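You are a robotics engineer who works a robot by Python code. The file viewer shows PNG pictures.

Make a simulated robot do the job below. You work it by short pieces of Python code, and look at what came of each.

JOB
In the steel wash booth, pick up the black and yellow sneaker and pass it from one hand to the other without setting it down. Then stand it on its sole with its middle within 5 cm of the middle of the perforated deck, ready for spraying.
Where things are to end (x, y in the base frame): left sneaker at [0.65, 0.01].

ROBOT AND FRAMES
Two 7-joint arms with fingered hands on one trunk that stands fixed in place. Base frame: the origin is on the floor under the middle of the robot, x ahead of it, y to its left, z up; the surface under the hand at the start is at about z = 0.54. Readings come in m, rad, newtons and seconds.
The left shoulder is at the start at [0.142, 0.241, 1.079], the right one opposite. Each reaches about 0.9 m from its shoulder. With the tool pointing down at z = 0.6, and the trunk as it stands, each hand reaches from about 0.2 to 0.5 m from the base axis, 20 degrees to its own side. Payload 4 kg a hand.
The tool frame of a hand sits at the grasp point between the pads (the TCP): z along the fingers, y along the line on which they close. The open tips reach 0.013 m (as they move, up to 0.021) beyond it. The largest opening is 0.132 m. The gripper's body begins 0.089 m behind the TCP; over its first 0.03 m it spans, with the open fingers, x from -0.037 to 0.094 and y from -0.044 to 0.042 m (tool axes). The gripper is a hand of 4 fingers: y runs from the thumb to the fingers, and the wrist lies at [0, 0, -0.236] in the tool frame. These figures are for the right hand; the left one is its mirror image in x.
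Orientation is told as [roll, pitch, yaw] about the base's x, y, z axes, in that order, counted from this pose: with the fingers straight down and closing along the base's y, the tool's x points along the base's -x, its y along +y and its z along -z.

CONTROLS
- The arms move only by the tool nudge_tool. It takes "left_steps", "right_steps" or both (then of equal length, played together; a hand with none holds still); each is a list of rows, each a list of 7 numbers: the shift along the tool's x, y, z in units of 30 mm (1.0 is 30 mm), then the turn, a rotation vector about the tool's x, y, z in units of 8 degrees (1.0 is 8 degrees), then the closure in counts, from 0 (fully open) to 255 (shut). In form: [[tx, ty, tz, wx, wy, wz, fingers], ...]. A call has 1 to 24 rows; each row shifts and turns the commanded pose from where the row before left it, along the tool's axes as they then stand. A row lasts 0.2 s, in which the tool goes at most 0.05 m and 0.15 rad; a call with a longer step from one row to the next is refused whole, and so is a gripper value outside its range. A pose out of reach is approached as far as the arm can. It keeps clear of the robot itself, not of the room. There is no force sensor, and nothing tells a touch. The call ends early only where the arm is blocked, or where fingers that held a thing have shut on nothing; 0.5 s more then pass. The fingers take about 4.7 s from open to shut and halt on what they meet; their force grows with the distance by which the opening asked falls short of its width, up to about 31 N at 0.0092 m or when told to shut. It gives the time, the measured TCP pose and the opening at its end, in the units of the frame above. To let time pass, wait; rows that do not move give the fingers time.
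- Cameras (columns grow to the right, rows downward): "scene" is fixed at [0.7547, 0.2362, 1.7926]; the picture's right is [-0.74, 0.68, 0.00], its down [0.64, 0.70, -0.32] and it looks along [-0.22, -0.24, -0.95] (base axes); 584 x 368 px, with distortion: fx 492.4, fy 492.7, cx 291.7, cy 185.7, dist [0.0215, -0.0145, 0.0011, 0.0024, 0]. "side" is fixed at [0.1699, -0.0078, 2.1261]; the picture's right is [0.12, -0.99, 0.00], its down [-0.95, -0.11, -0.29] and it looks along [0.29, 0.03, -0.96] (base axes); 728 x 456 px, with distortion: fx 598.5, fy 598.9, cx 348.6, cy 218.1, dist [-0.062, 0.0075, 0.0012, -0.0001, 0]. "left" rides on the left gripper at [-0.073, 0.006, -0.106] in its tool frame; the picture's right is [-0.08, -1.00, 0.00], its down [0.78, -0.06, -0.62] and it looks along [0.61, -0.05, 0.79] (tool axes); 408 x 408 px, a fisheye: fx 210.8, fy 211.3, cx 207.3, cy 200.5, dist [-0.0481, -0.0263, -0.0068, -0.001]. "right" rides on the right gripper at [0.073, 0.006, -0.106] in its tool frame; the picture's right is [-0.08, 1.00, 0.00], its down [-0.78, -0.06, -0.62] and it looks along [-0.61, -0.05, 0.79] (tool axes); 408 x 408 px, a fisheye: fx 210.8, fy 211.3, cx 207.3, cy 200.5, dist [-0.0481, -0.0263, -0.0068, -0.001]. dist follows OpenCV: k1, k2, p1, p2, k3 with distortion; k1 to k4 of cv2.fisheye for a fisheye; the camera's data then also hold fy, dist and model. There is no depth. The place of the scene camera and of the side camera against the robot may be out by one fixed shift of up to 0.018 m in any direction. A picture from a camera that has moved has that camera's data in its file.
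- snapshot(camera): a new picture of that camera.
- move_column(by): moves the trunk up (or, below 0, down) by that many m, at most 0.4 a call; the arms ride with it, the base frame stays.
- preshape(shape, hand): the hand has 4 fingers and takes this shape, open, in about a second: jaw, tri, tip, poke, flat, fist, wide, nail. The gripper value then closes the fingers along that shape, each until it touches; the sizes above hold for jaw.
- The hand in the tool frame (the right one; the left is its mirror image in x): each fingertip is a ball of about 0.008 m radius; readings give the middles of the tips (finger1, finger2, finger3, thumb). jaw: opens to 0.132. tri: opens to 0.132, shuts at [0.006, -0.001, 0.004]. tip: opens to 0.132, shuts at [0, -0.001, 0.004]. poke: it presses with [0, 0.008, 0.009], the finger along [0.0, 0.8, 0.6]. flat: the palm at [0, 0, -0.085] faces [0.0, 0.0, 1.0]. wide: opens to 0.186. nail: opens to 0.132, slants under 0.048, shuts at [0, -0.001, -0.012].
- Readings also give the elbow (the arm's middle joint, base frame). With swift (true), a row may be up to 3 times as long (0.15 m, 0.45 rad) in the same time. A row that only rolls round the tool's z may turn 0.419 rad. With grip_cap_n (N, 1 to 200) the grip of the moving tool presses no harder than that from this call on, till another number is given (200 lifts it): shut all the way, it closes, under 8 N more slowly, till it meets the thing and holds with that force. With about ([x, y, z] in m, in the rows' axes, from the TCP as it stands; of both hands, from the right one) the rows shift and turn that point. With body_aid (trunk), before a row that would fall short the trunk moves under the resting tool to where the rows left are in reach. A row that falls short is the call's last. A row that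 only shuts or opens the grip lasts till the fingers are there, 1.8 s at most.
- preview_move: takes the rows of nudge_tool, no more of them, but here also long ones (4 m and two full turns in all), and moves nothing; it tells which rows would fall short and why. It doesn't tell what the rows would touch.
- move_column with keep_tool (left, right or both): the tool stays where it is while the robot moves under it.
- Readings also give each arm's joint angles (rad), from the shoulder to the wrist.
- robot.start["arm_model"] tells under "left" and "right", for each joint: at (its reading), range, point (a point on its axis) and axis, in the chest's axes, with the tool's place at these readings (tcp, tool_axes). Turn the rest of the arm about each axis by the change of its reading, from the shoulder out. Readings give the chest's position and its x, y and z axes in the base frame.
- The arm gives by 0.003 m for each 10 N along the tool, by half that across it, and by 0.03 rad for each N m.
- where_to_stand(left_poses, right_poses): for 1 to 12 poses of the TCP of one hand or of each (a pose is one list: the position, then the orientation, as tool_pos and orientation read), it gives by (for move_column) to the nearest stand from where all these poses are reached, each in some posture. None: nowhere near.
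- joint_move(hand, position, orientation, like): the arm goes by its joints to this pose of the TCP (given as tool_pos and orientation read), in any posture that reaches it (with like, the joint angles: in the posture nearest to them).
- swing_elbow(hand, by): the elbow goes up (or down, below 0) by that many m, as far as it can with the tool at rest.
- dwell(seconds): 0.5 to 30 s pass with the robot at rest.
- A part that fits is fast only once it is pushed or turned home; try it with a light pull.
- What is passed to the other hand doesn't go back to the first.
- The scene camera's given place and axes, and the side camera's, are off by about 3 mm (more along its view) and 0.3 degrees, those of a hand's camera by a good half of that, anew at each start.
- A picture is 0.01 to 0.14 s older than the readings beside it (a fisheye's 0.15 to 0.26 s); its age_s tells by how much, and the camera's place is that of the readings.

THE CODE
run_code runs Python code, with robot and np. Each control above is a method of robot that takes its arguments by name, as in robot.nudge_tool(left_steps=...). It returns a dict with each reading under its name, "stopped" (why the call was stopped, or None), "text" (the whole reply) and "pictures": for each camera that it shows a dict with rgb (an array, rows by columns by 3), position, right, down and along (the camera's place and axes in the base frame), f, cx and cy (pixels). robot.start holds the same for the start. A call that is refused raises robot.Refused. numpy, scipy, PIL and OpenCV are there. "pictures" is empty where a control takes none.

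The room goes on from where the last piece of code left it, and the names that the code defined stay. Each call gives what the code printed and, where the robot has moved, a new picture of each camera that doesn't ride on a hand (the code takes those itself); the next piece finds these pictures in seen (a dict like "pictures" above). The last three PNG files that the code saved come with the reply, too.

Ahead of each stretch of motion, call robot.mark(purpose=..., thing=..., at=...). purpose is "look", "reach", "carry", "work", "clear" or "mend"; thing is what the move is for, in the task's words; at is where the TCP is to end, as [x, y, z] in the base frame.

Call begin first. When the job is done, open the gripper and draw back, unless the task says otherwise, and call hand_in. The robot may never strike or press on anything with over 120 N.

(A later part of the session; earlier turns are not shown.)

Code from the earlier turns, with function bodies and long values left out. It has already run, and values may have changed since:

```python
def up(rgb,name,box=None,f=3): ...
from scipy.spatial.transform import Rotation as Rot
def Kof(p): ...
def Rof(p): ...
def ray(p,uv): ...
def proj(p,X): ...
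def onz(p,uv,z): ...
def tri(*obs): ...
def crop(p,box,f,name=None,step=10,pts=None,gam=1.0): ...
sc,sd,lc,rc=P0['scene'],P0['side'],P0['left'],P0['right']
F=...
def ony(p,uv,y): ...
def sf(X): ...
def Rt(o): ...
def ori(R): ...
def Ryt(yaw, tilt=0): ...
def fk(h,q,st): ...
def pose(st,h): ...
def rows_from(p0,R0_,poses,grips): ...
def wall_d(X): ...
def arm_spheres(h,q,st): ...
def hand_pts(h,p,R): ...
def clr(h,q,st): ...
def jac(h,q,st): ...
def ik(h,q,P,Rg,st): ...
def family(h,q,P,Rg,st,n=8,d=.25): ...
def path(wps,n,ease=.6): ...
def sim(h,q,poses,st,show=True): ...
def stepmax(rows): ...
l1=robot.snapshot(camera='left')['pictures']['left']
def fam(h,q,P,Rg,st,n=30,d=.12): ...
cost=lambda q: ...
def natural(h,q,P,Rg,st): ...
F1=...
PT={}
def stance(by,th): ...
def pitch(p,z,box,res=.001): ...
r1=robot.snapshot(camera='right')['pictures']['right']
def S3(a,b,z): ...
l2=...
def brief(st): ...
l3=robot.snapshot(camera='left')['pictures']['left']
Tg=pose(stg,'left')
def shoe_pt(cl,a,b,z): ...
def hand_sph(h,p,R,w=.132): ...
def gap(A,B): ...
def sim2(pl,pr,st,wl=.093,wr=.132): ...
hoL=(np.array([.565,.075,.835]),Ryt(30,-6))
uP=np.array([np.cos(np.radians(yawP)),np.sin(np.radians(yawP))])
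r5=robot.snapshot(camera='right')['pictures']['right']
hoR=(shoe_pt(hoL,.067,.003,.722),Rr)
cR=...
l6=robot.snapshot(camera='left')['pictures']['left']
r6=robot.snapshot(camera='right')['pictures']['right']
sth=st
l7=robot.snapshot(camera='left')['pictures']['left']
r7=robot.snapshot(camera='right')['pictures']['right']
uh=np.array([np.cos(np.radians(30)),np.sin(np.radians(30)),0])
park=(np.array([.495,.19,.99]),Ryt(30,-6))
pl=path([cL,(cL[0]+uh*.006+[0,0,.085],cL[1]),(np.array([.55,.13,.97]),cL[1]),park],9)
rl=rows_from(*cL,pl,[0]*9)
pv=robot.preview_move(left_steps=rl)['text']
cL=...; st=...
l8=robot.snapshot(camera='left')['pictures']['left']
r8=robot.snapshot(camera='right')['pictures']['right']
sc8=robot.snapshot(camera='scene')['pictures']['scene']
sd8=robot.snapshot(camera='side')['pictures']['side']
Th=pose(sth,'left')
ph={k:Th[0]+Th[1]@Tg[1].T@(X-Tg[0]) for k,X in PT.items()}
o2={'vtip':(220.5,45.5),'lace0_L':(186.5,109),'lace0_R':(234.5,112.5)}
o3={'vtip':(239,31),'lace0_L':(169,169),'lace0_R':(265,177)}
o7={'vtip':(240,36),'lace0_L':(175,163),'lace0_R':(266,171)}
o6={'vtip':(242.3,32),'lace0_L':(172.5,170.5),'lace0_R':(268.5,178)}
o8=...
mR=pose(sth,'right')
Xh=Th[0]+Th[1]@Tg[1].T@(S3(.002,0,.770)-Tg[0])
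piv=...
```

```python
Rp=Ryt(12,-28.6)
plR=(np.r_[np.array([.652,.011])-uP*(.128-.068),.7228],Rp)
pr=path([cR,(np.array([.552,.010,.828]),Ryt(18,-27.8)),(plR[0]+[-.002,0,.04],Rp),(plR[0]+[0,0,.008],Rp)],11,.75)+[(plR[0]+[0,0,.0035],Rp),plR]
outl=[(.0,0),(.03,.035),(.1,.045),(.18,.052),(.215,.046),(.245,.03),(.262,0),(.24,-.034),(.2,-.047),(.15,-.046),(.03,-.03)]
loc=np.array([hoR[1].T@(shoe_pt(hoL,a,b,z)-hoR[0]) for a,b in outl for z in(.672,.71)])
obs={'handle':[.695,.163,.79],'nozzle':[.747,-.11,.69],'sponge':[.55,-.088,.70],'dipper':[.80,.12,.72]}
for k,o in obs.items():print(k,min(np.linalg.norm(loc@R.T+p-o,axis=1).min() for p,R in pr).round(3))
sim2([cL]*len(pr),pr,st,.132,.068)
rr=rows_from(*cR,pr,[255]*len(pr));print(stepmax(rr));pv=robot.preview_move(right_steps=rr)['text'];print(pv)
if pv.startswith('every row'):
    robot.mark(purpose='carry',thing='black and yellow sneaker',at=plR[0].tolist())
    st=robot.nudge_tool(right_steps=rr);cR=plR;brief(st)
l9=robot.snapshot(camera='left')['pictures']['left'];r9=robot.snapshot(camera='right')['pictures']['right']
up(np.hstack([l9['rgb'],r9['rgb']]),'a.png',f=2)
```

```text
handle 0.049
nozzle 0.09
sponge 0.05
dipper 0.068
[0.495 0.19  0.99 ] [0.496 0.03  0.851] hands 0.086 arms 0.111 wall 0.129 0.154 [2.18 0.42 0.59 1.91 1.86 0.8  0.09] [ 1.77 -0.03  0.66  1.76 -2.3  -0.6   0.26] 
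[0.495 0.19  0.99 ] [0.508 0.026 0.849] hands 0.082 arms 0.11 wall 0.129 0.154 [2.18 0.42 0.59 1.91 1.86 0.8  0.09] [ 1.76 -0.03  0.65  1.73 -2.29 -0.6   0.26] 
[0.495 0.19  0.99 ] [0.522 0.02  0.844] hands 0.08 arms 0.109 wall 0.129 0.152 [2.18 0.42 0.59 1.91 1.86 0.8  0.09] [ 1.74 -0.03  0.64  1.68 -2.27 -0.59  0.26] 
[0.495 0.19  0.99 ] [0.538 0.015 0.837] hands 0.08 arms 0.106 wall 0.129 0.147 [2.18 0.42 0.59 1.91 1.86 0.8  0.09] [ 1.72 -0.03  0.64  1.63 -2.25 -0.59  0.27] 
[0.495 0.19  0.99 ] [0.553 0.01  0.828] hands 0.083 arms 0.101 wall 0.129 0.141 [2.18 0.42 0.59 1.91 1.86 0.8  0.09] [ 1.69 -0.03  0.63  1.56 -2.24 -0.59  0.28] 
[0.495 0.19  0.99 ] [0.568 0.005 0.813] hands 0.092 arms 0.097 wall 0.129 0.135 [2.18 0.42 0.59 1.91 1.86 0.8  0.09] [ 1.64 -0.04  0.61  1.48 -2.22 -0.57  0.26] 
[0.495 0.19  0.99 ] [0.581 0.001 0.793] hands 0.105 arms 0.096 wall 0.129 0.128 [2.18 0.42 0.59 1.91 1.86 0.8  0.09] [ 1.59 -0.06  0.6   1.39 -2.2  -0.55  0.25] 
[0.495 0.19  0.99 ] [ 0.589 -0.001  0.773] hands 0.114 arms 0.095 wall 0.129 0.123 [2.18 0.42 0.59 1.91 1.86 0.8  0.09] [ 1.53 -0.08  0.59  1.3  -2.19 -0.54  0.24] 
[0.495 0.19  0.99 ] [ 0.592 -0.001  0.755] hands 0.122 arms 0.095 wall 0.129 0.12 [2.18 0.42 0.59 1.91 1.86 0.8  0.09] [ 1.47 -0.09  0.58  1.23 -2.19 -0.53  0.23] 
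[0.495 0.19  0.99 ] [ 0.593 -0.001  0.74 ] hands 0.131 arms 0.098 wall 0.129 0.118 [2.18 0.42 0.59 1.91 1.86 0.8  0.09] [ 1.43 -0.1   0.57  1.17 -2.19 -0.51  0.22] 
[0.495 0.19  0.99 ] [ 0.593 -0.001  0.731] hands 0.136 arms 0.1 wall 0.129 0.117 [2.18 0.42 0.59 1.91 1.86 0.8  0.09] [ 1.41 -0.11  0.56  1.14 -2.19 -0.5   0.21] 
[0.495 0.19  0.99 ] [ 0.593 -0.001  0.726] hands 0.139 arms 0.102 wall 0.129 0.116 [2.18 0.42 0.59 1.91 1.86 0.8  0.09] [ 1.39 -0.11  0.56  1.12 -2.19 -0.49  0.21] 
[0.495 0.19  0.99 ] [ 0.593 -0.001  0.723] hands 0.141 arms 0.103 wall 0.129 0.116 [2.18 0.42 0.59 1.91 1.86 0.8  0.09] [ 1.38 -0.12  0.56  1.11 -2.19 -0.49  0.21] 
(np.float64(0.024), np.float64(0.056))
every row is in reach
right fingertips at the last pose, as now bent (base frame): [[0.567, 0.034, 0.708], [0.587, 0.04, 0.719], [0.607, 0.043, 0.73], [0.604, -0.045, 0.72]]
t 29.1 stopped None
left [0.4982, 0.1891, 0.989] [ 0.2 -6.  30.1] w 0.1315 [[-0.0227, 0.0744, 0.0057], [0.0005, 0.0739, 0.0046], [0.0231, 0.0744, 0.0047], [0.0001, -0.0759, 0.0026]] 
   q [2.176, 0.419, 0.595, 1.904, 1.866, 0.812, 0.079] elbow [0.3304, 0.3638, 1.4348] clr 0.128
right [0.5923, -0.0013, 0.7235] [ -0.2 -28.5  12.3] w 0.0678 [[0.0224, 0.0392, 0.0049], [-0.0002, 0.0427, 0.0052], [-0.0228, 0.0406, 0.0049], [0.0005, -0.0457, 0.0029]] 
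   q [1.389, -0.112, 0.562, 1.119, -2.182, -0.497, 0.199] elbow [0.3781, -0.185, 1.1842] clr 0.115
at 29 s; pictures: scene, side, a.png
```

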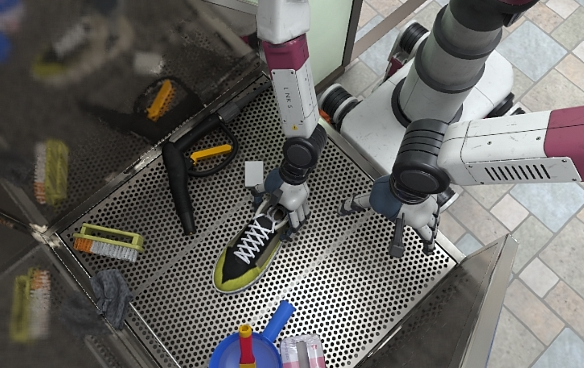

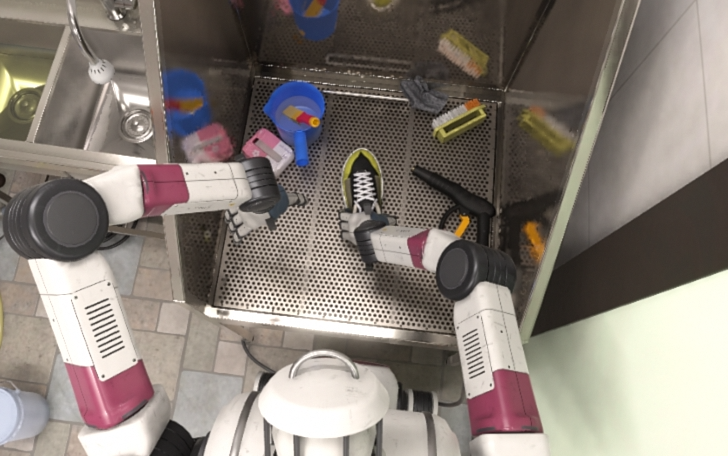

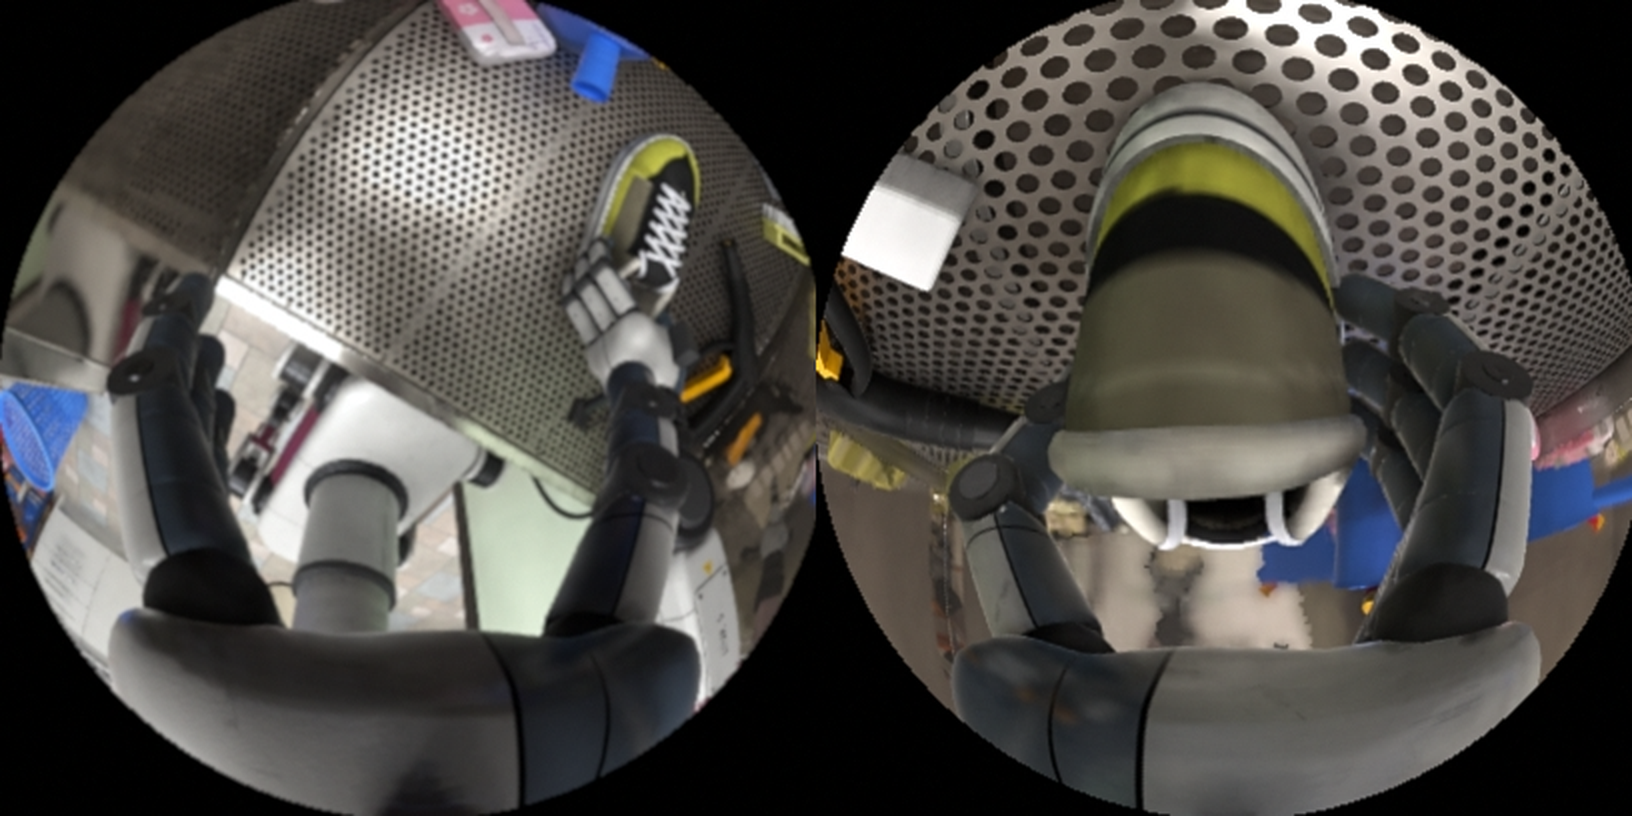

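```python
X,e=tri((r5,(201,51)),(r6,(195,42.5)));print('heel bottom at handover',X,e)
Xl=mR[1].T@(piv+Rot.from_rotvec(mR[1][:,1]*np.radians(2.1)).apply(X-piv)-mR[0]);m9=pose(st,'right');print('now',m9[0]+m9[1]@Xl)
pp=pitch(r9,.672,(.49,.56,.025,.09),.0005);print(pp,'deck z',r9['position'][2]-(r9['position'][2]-.672)*np.mean([a[1] for a in pp])/90.92)
crop(l9,(270,55,365,170),9,'a.png',gam=.7)
```

```text
heel bottom at handover [ 0.4337 -0.      0.7796] [0.0006, 0.0006]
now [ 0.52944942 -0.01538668  0.65119231]
[[0.2, 88.21], [59.9, 88.48], [119.7, 88.22]] deck z 0.6752060786039009
at 29 s; pictures: a.png
```

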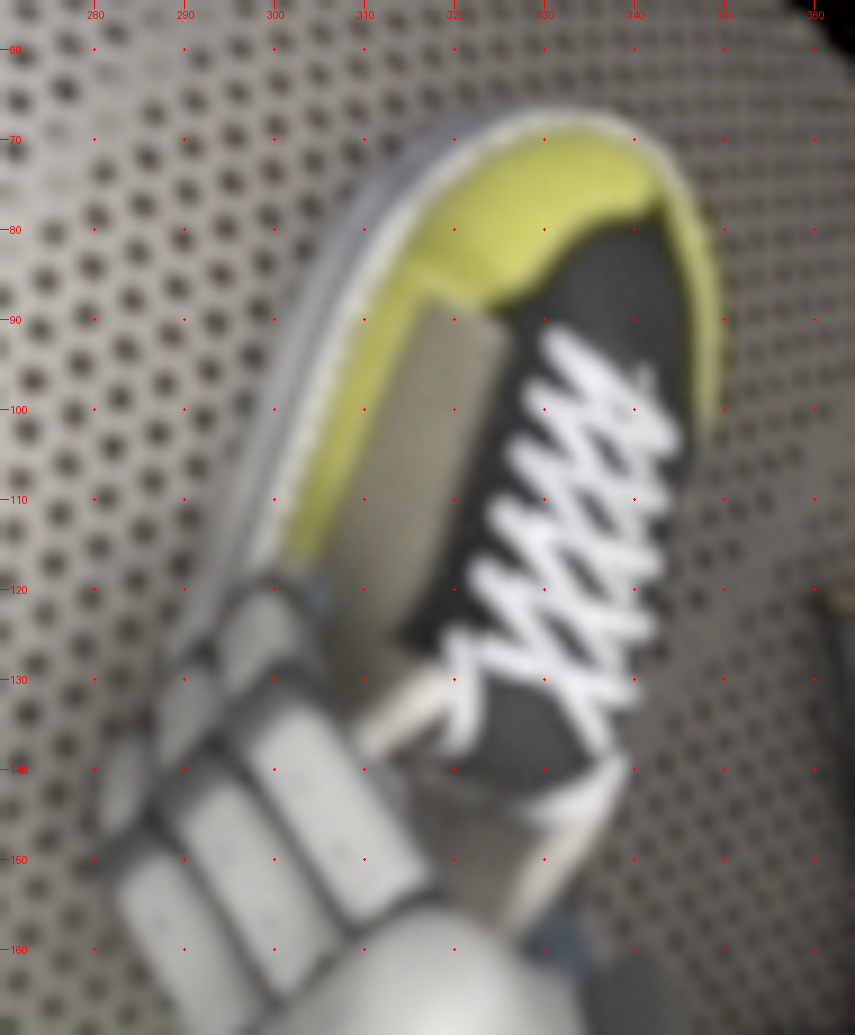

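```python
end=(plR[0]+np.array([-.105,-.065,.235]),Ryt(12,-20))
robot.mark(purpose='clear',thing='black and yellow sneaker',at=end[0].tolist())
st=robot.nudge_tool(right_steps=[[0,0,0,0,0,0,45]]);brief(st)
pr=path([cR,(plR[0]-Rp[:,2]*.055,Rp),(plR[0]-Rp[:,2]*.11,Rp),end],10)
sim2([cL]*len(pr),pr,st,.132,.132)
rr=rows_from(*cR,pr,[35,24,12]+[0]*7);print(stepmax(rr));pv=robot.preview_move(right_steps=rr)['text'];print(pv)
if pv.startswith('every row') and st['right_width']>.095:
    st=robot.nudge_tool(right_steps=rr);cR=end;brief(st)
E={c:robot.snapshot(camera=c)['pictures'][c] for c in('scene','side','left','right')}
up(np.hstack([E['left']['rgb'],E['right']['rgb']]),'a.png',f=2)
crop(E['scene'],(195,175,320,305),8,'b.png',pts=[[.65,.01,.71]],gam=.8)
up(np.vstack([sc['rgb'],E['scene']['rgb']]),'c.png',f=2)
```

```text
t 30.7 stopped None
left [0.4982, 0.1892, 0.9889] [ 0.2 -6.  30.1] w 0.1315 [[-0.0227, 0.0744, 0.0057], [0.0005, 0.0739, 0.0046], [0.0231, 0.0744, 0.0047], [0.0001, -0.0759, 0.0026]] 
   q [2.176, 0.421, 0.595, 1.904, 1.864, 0.812, 0.079] elbow [0.3309, 0.368, 1.4319] clr 0.127
right [0.5922, -0.0008, 0.7228] [ -0.2 -28.6  12.1] w 0.1079 [[0.0228, 0.0618, 0.0048], [-0.0006, 0.0622, 0.0048], [-0.023, 0.062, 0.0065], [0.0001, -0.0651, 0.0032]] 
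   q [1.386, -0.108, 0.565, 1.122, -2.206, -0.499, 0.216] elbow [0.3778, -0.1856, 1.1845] clr 0.114
[0.495 0.19  0.99 ] [ 0.586 -0.003  0.737] hands 0.134 arms 0.103 wall 0.129 0.113 [2.19 0.42 0.59 1.92 1.86 0.81 0.09] [ 1.43 -0.09  0.58  1.21 -2.24 -0.53  0.26] 
[0.495 0.19  0.99 ] [ 0.574 -0.005  0.758] hands 0.127 arms 0.105 wall 0.129 0.114 [2.19 0.42 0.59 1.92 1.86 0.81 0.09] [ 1.49 -0.06  0.6   1.33 -2.28 -0.58  0.32] 
[0.495 0.19  0.99 ] [ 0.56  -0.008  0.785] hands 0.117 arms 0.111 wall 0.129 0.118 [2.19 0.42 0.59 1.92 1.86 0.81 0.09] [ 1.57 -0.02  0.62  1.47 -2.31 -0.64  0.37] 
[0.495 0.19  0.99 ] [ 0.544 -0.012  0.815] hands 0.106 arms 0.118 wall 0.129 0.126 [2.19 0.42 0.59 1.92 1.86 0.81 0.09] [ 1.65  0.01  0.64  1.61 -2.33 -0.69  0.42] 
[0.495 0.19  0.99 ] [ 0.53  -0.018  0.846] hands 0.099 arms 0.125 wall 0.129 0.138 [2.19 0.42 0.59 1.92 1.86 0.81 0.09] [ 1.74  0.03  0.66  1.72 -2.26 -0.7   0.4 ] 
[0.495 0.19  0.99 ] [ 0.517 -0.027  0.876] hands 0.088 arms 0.13 wall 0.129 0.128 [2.19 0.42 0.59 1.92 1.86 0.81 0.09] [ 1.83  0.06  0.66  1.82 -2.18 -0.7   0.37] 
[0.495 0.19  0.99 ] [ 0.506 -0.037  0.903] hands 0.087 arms 0.142 wall 0.129 0.118 [2.19 0.42 0.59 1.92 1.86 0.81 0.09] [ 1.92  0.09  0.66  1.9  -2.1  -0.68  0.32] 
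[0.495 0.19  0.99 ] [ 0.497 -0.049  0.927] hands 0.092 arms 0.153 wall 0.129 0.108 [2.19 0.42 0.59 1.92 1.86 0.81 0.09] [ 2.    0.12  0.66  1.96 -2.01 -0.66  0.27] 
[0.495 0.19  0.99 ] [ 0.492 -0.059  0.946] hands 0.099 arms 0.157 wall 0.129 0.098 [2.19 0.42 0.59 1.92 1.86 0.81 0.09] [ 2.06  0.15  0.66  2.   -1.94 -0.65  0.21] 
[0.495 0.19  0.99 ] [ 0.488 -0.066  0.958] hands 0.104 arms 0.161 wall 0.129 0.092 [2.19 0.42 0.59 1.92 1.86 0.81 0.09] [ 2.1   0.17  0.65  2.03 -1.88 -0.63  0.16] 
(np.float64(0.034), np.float64(0.032))
every row is in reach
right fingertips at the last pose, as now bent (base frame): [[0.456, -0.01, 0.945], [0.477, -0.005, 0.953], [0.498, -0.001, 0.96], [0.502, -0.129, 0.955]]
t 33.2 stopped None
left [0.4982, 0.1892, 0.9888] [ 0.2 -6.  30.1] w 0.1315 [[-0.0227, 0.0744, 0.0057], [0.0005, 0.0739, 0.0046], [0.0231, 0.0744, 0.0047], [0.0001, -0.0759, 0.0026]] 
   q [2.173, 0.419, 0.593, 1.902, 1.862, 0.808, 0.08] elbow [0.3279, 0.3688, 1.4335] clr 0.127
right [0.4896, -0.0641, 0.9575] [  0.1 -20.   12. ] w 0.1309 [[0.0229, 0.0753, 0.005], [0.0004, 0.0747, 0.005], [-0.0226, 0.0738, 0.0051], [-0.0001, -0.075, 0.003]] 
   q [2.098, 0.168, 0.654, 2.019, -1.881, -0.634, 0.155] elbow [0.3621, -0.279, 1.4272] clr 0.092
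at 33 s; pictures: scene, side, a.png, b.png, c.png
```

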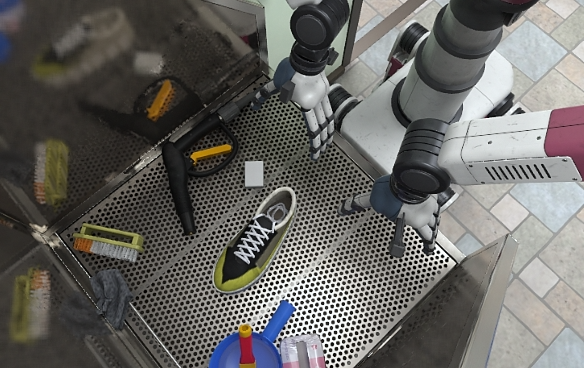

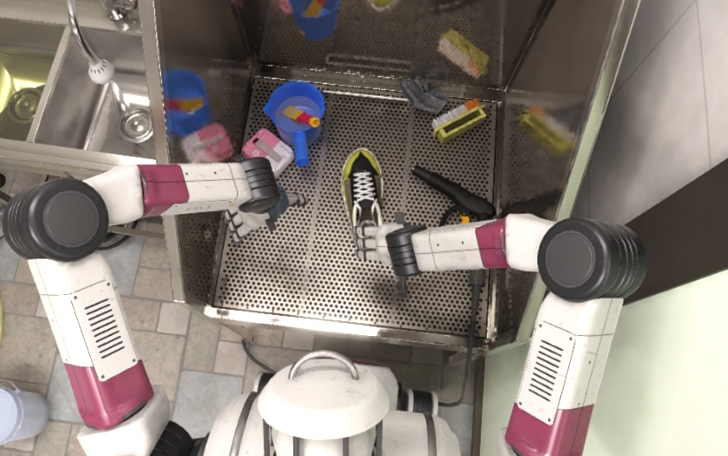

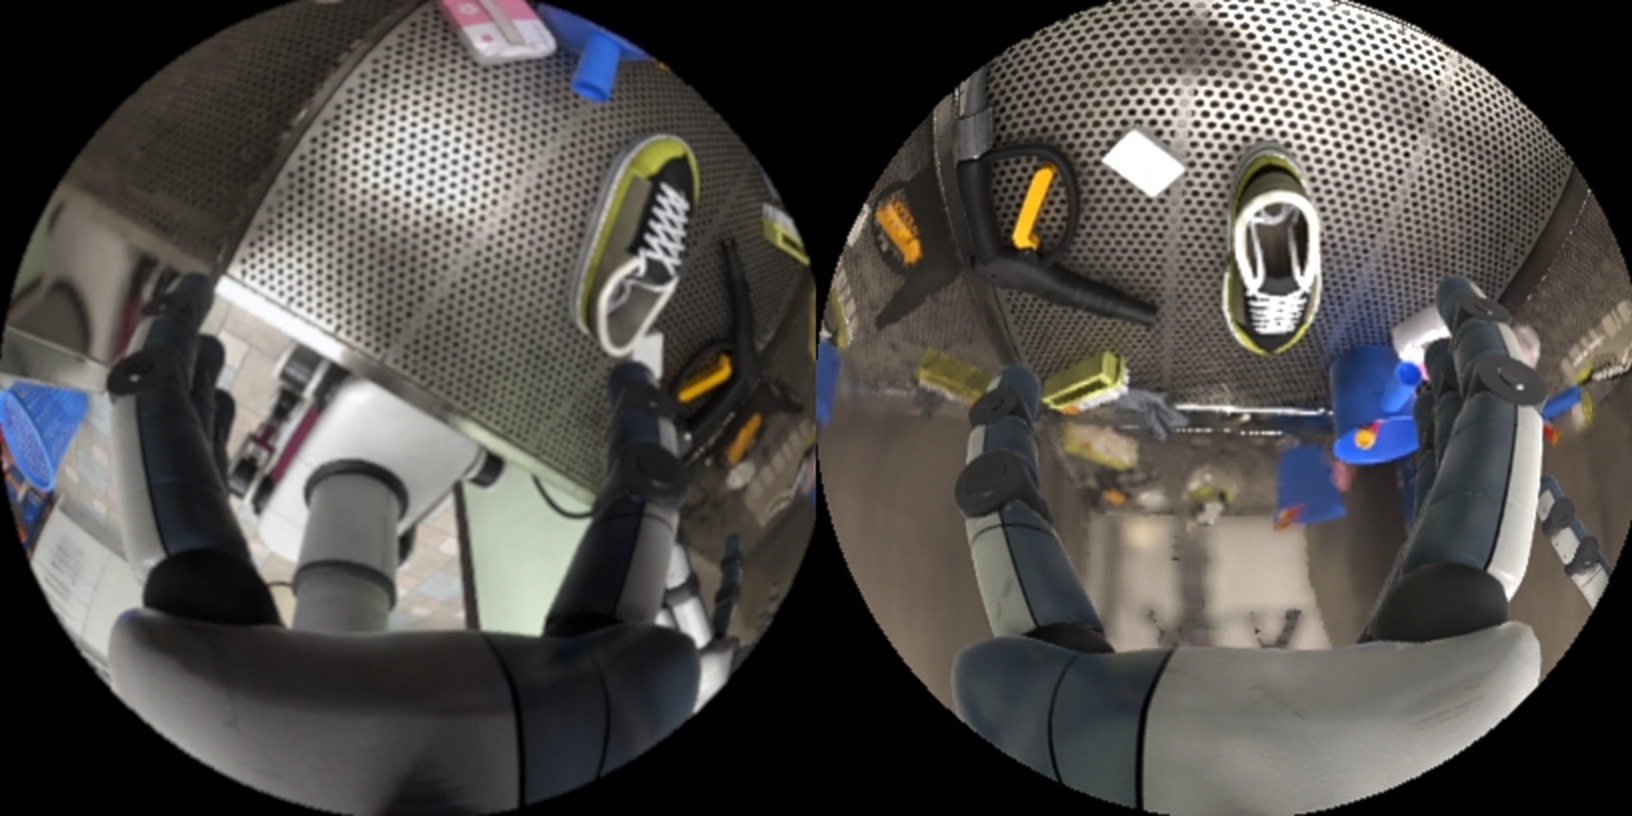

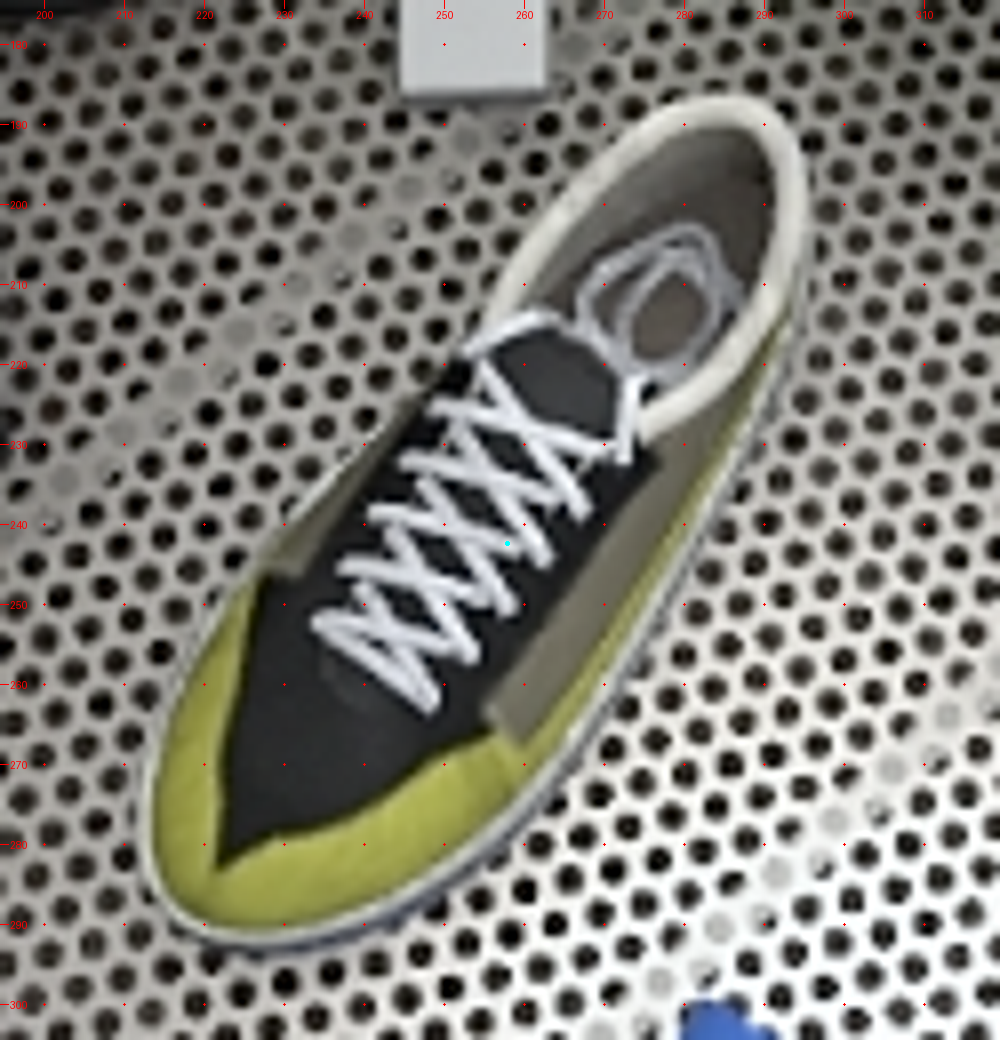

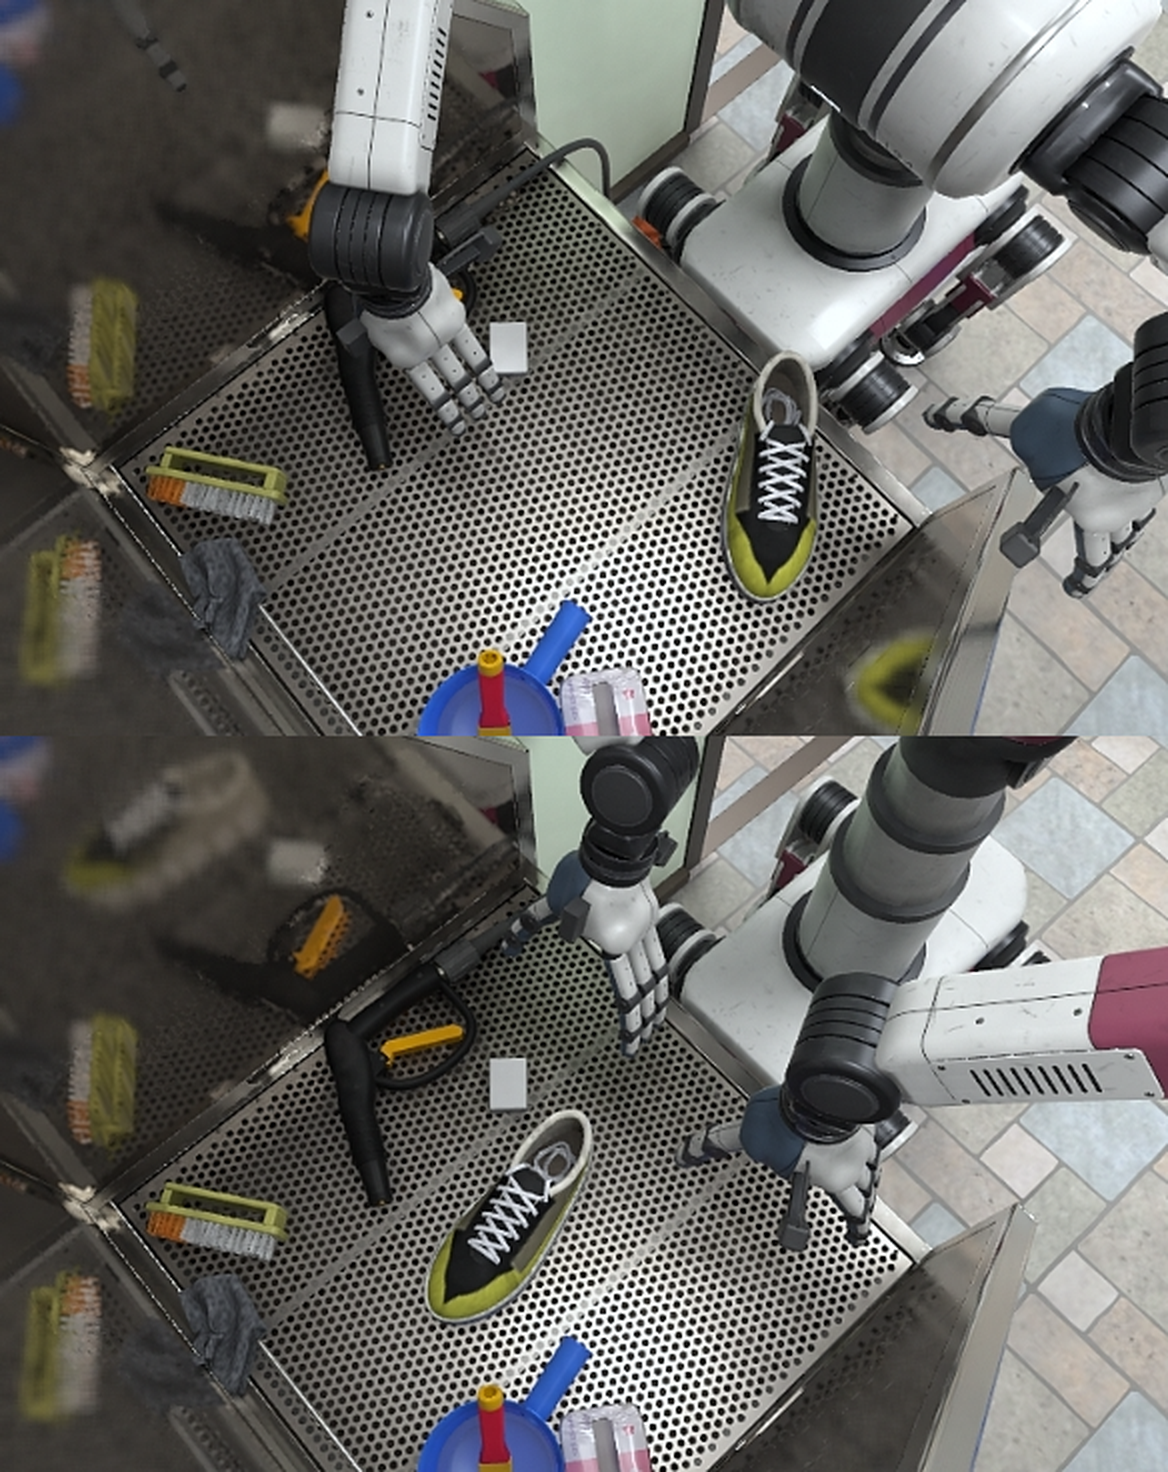

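```python
h_,e1=tri((E['scene'],(290,187.5)),(E['left'],(308,178)),(E['right'],(230,95)))
t_,e2=tri((E['scene'],(218,290)),(E['side'],(361.5,148.5)))
m=(h_+t_)[:2]/2;print(h_,e1,t_,e2,'middle',m,'off',np.linalg.norm(m-[.65,.01]))
```

```text
[ 0.5246 -0.0229  0.7719] [0.0015, 0.0026, 0.0014] [0.7825 0.031  0.7159] [0.0003, 0.0003] middle [0.65355 0.00405] off 0.006928564064797235
at 33 s; pictures: none, as the robot has not moved
```

Request:
hand_in()

```text
Handed in.
```

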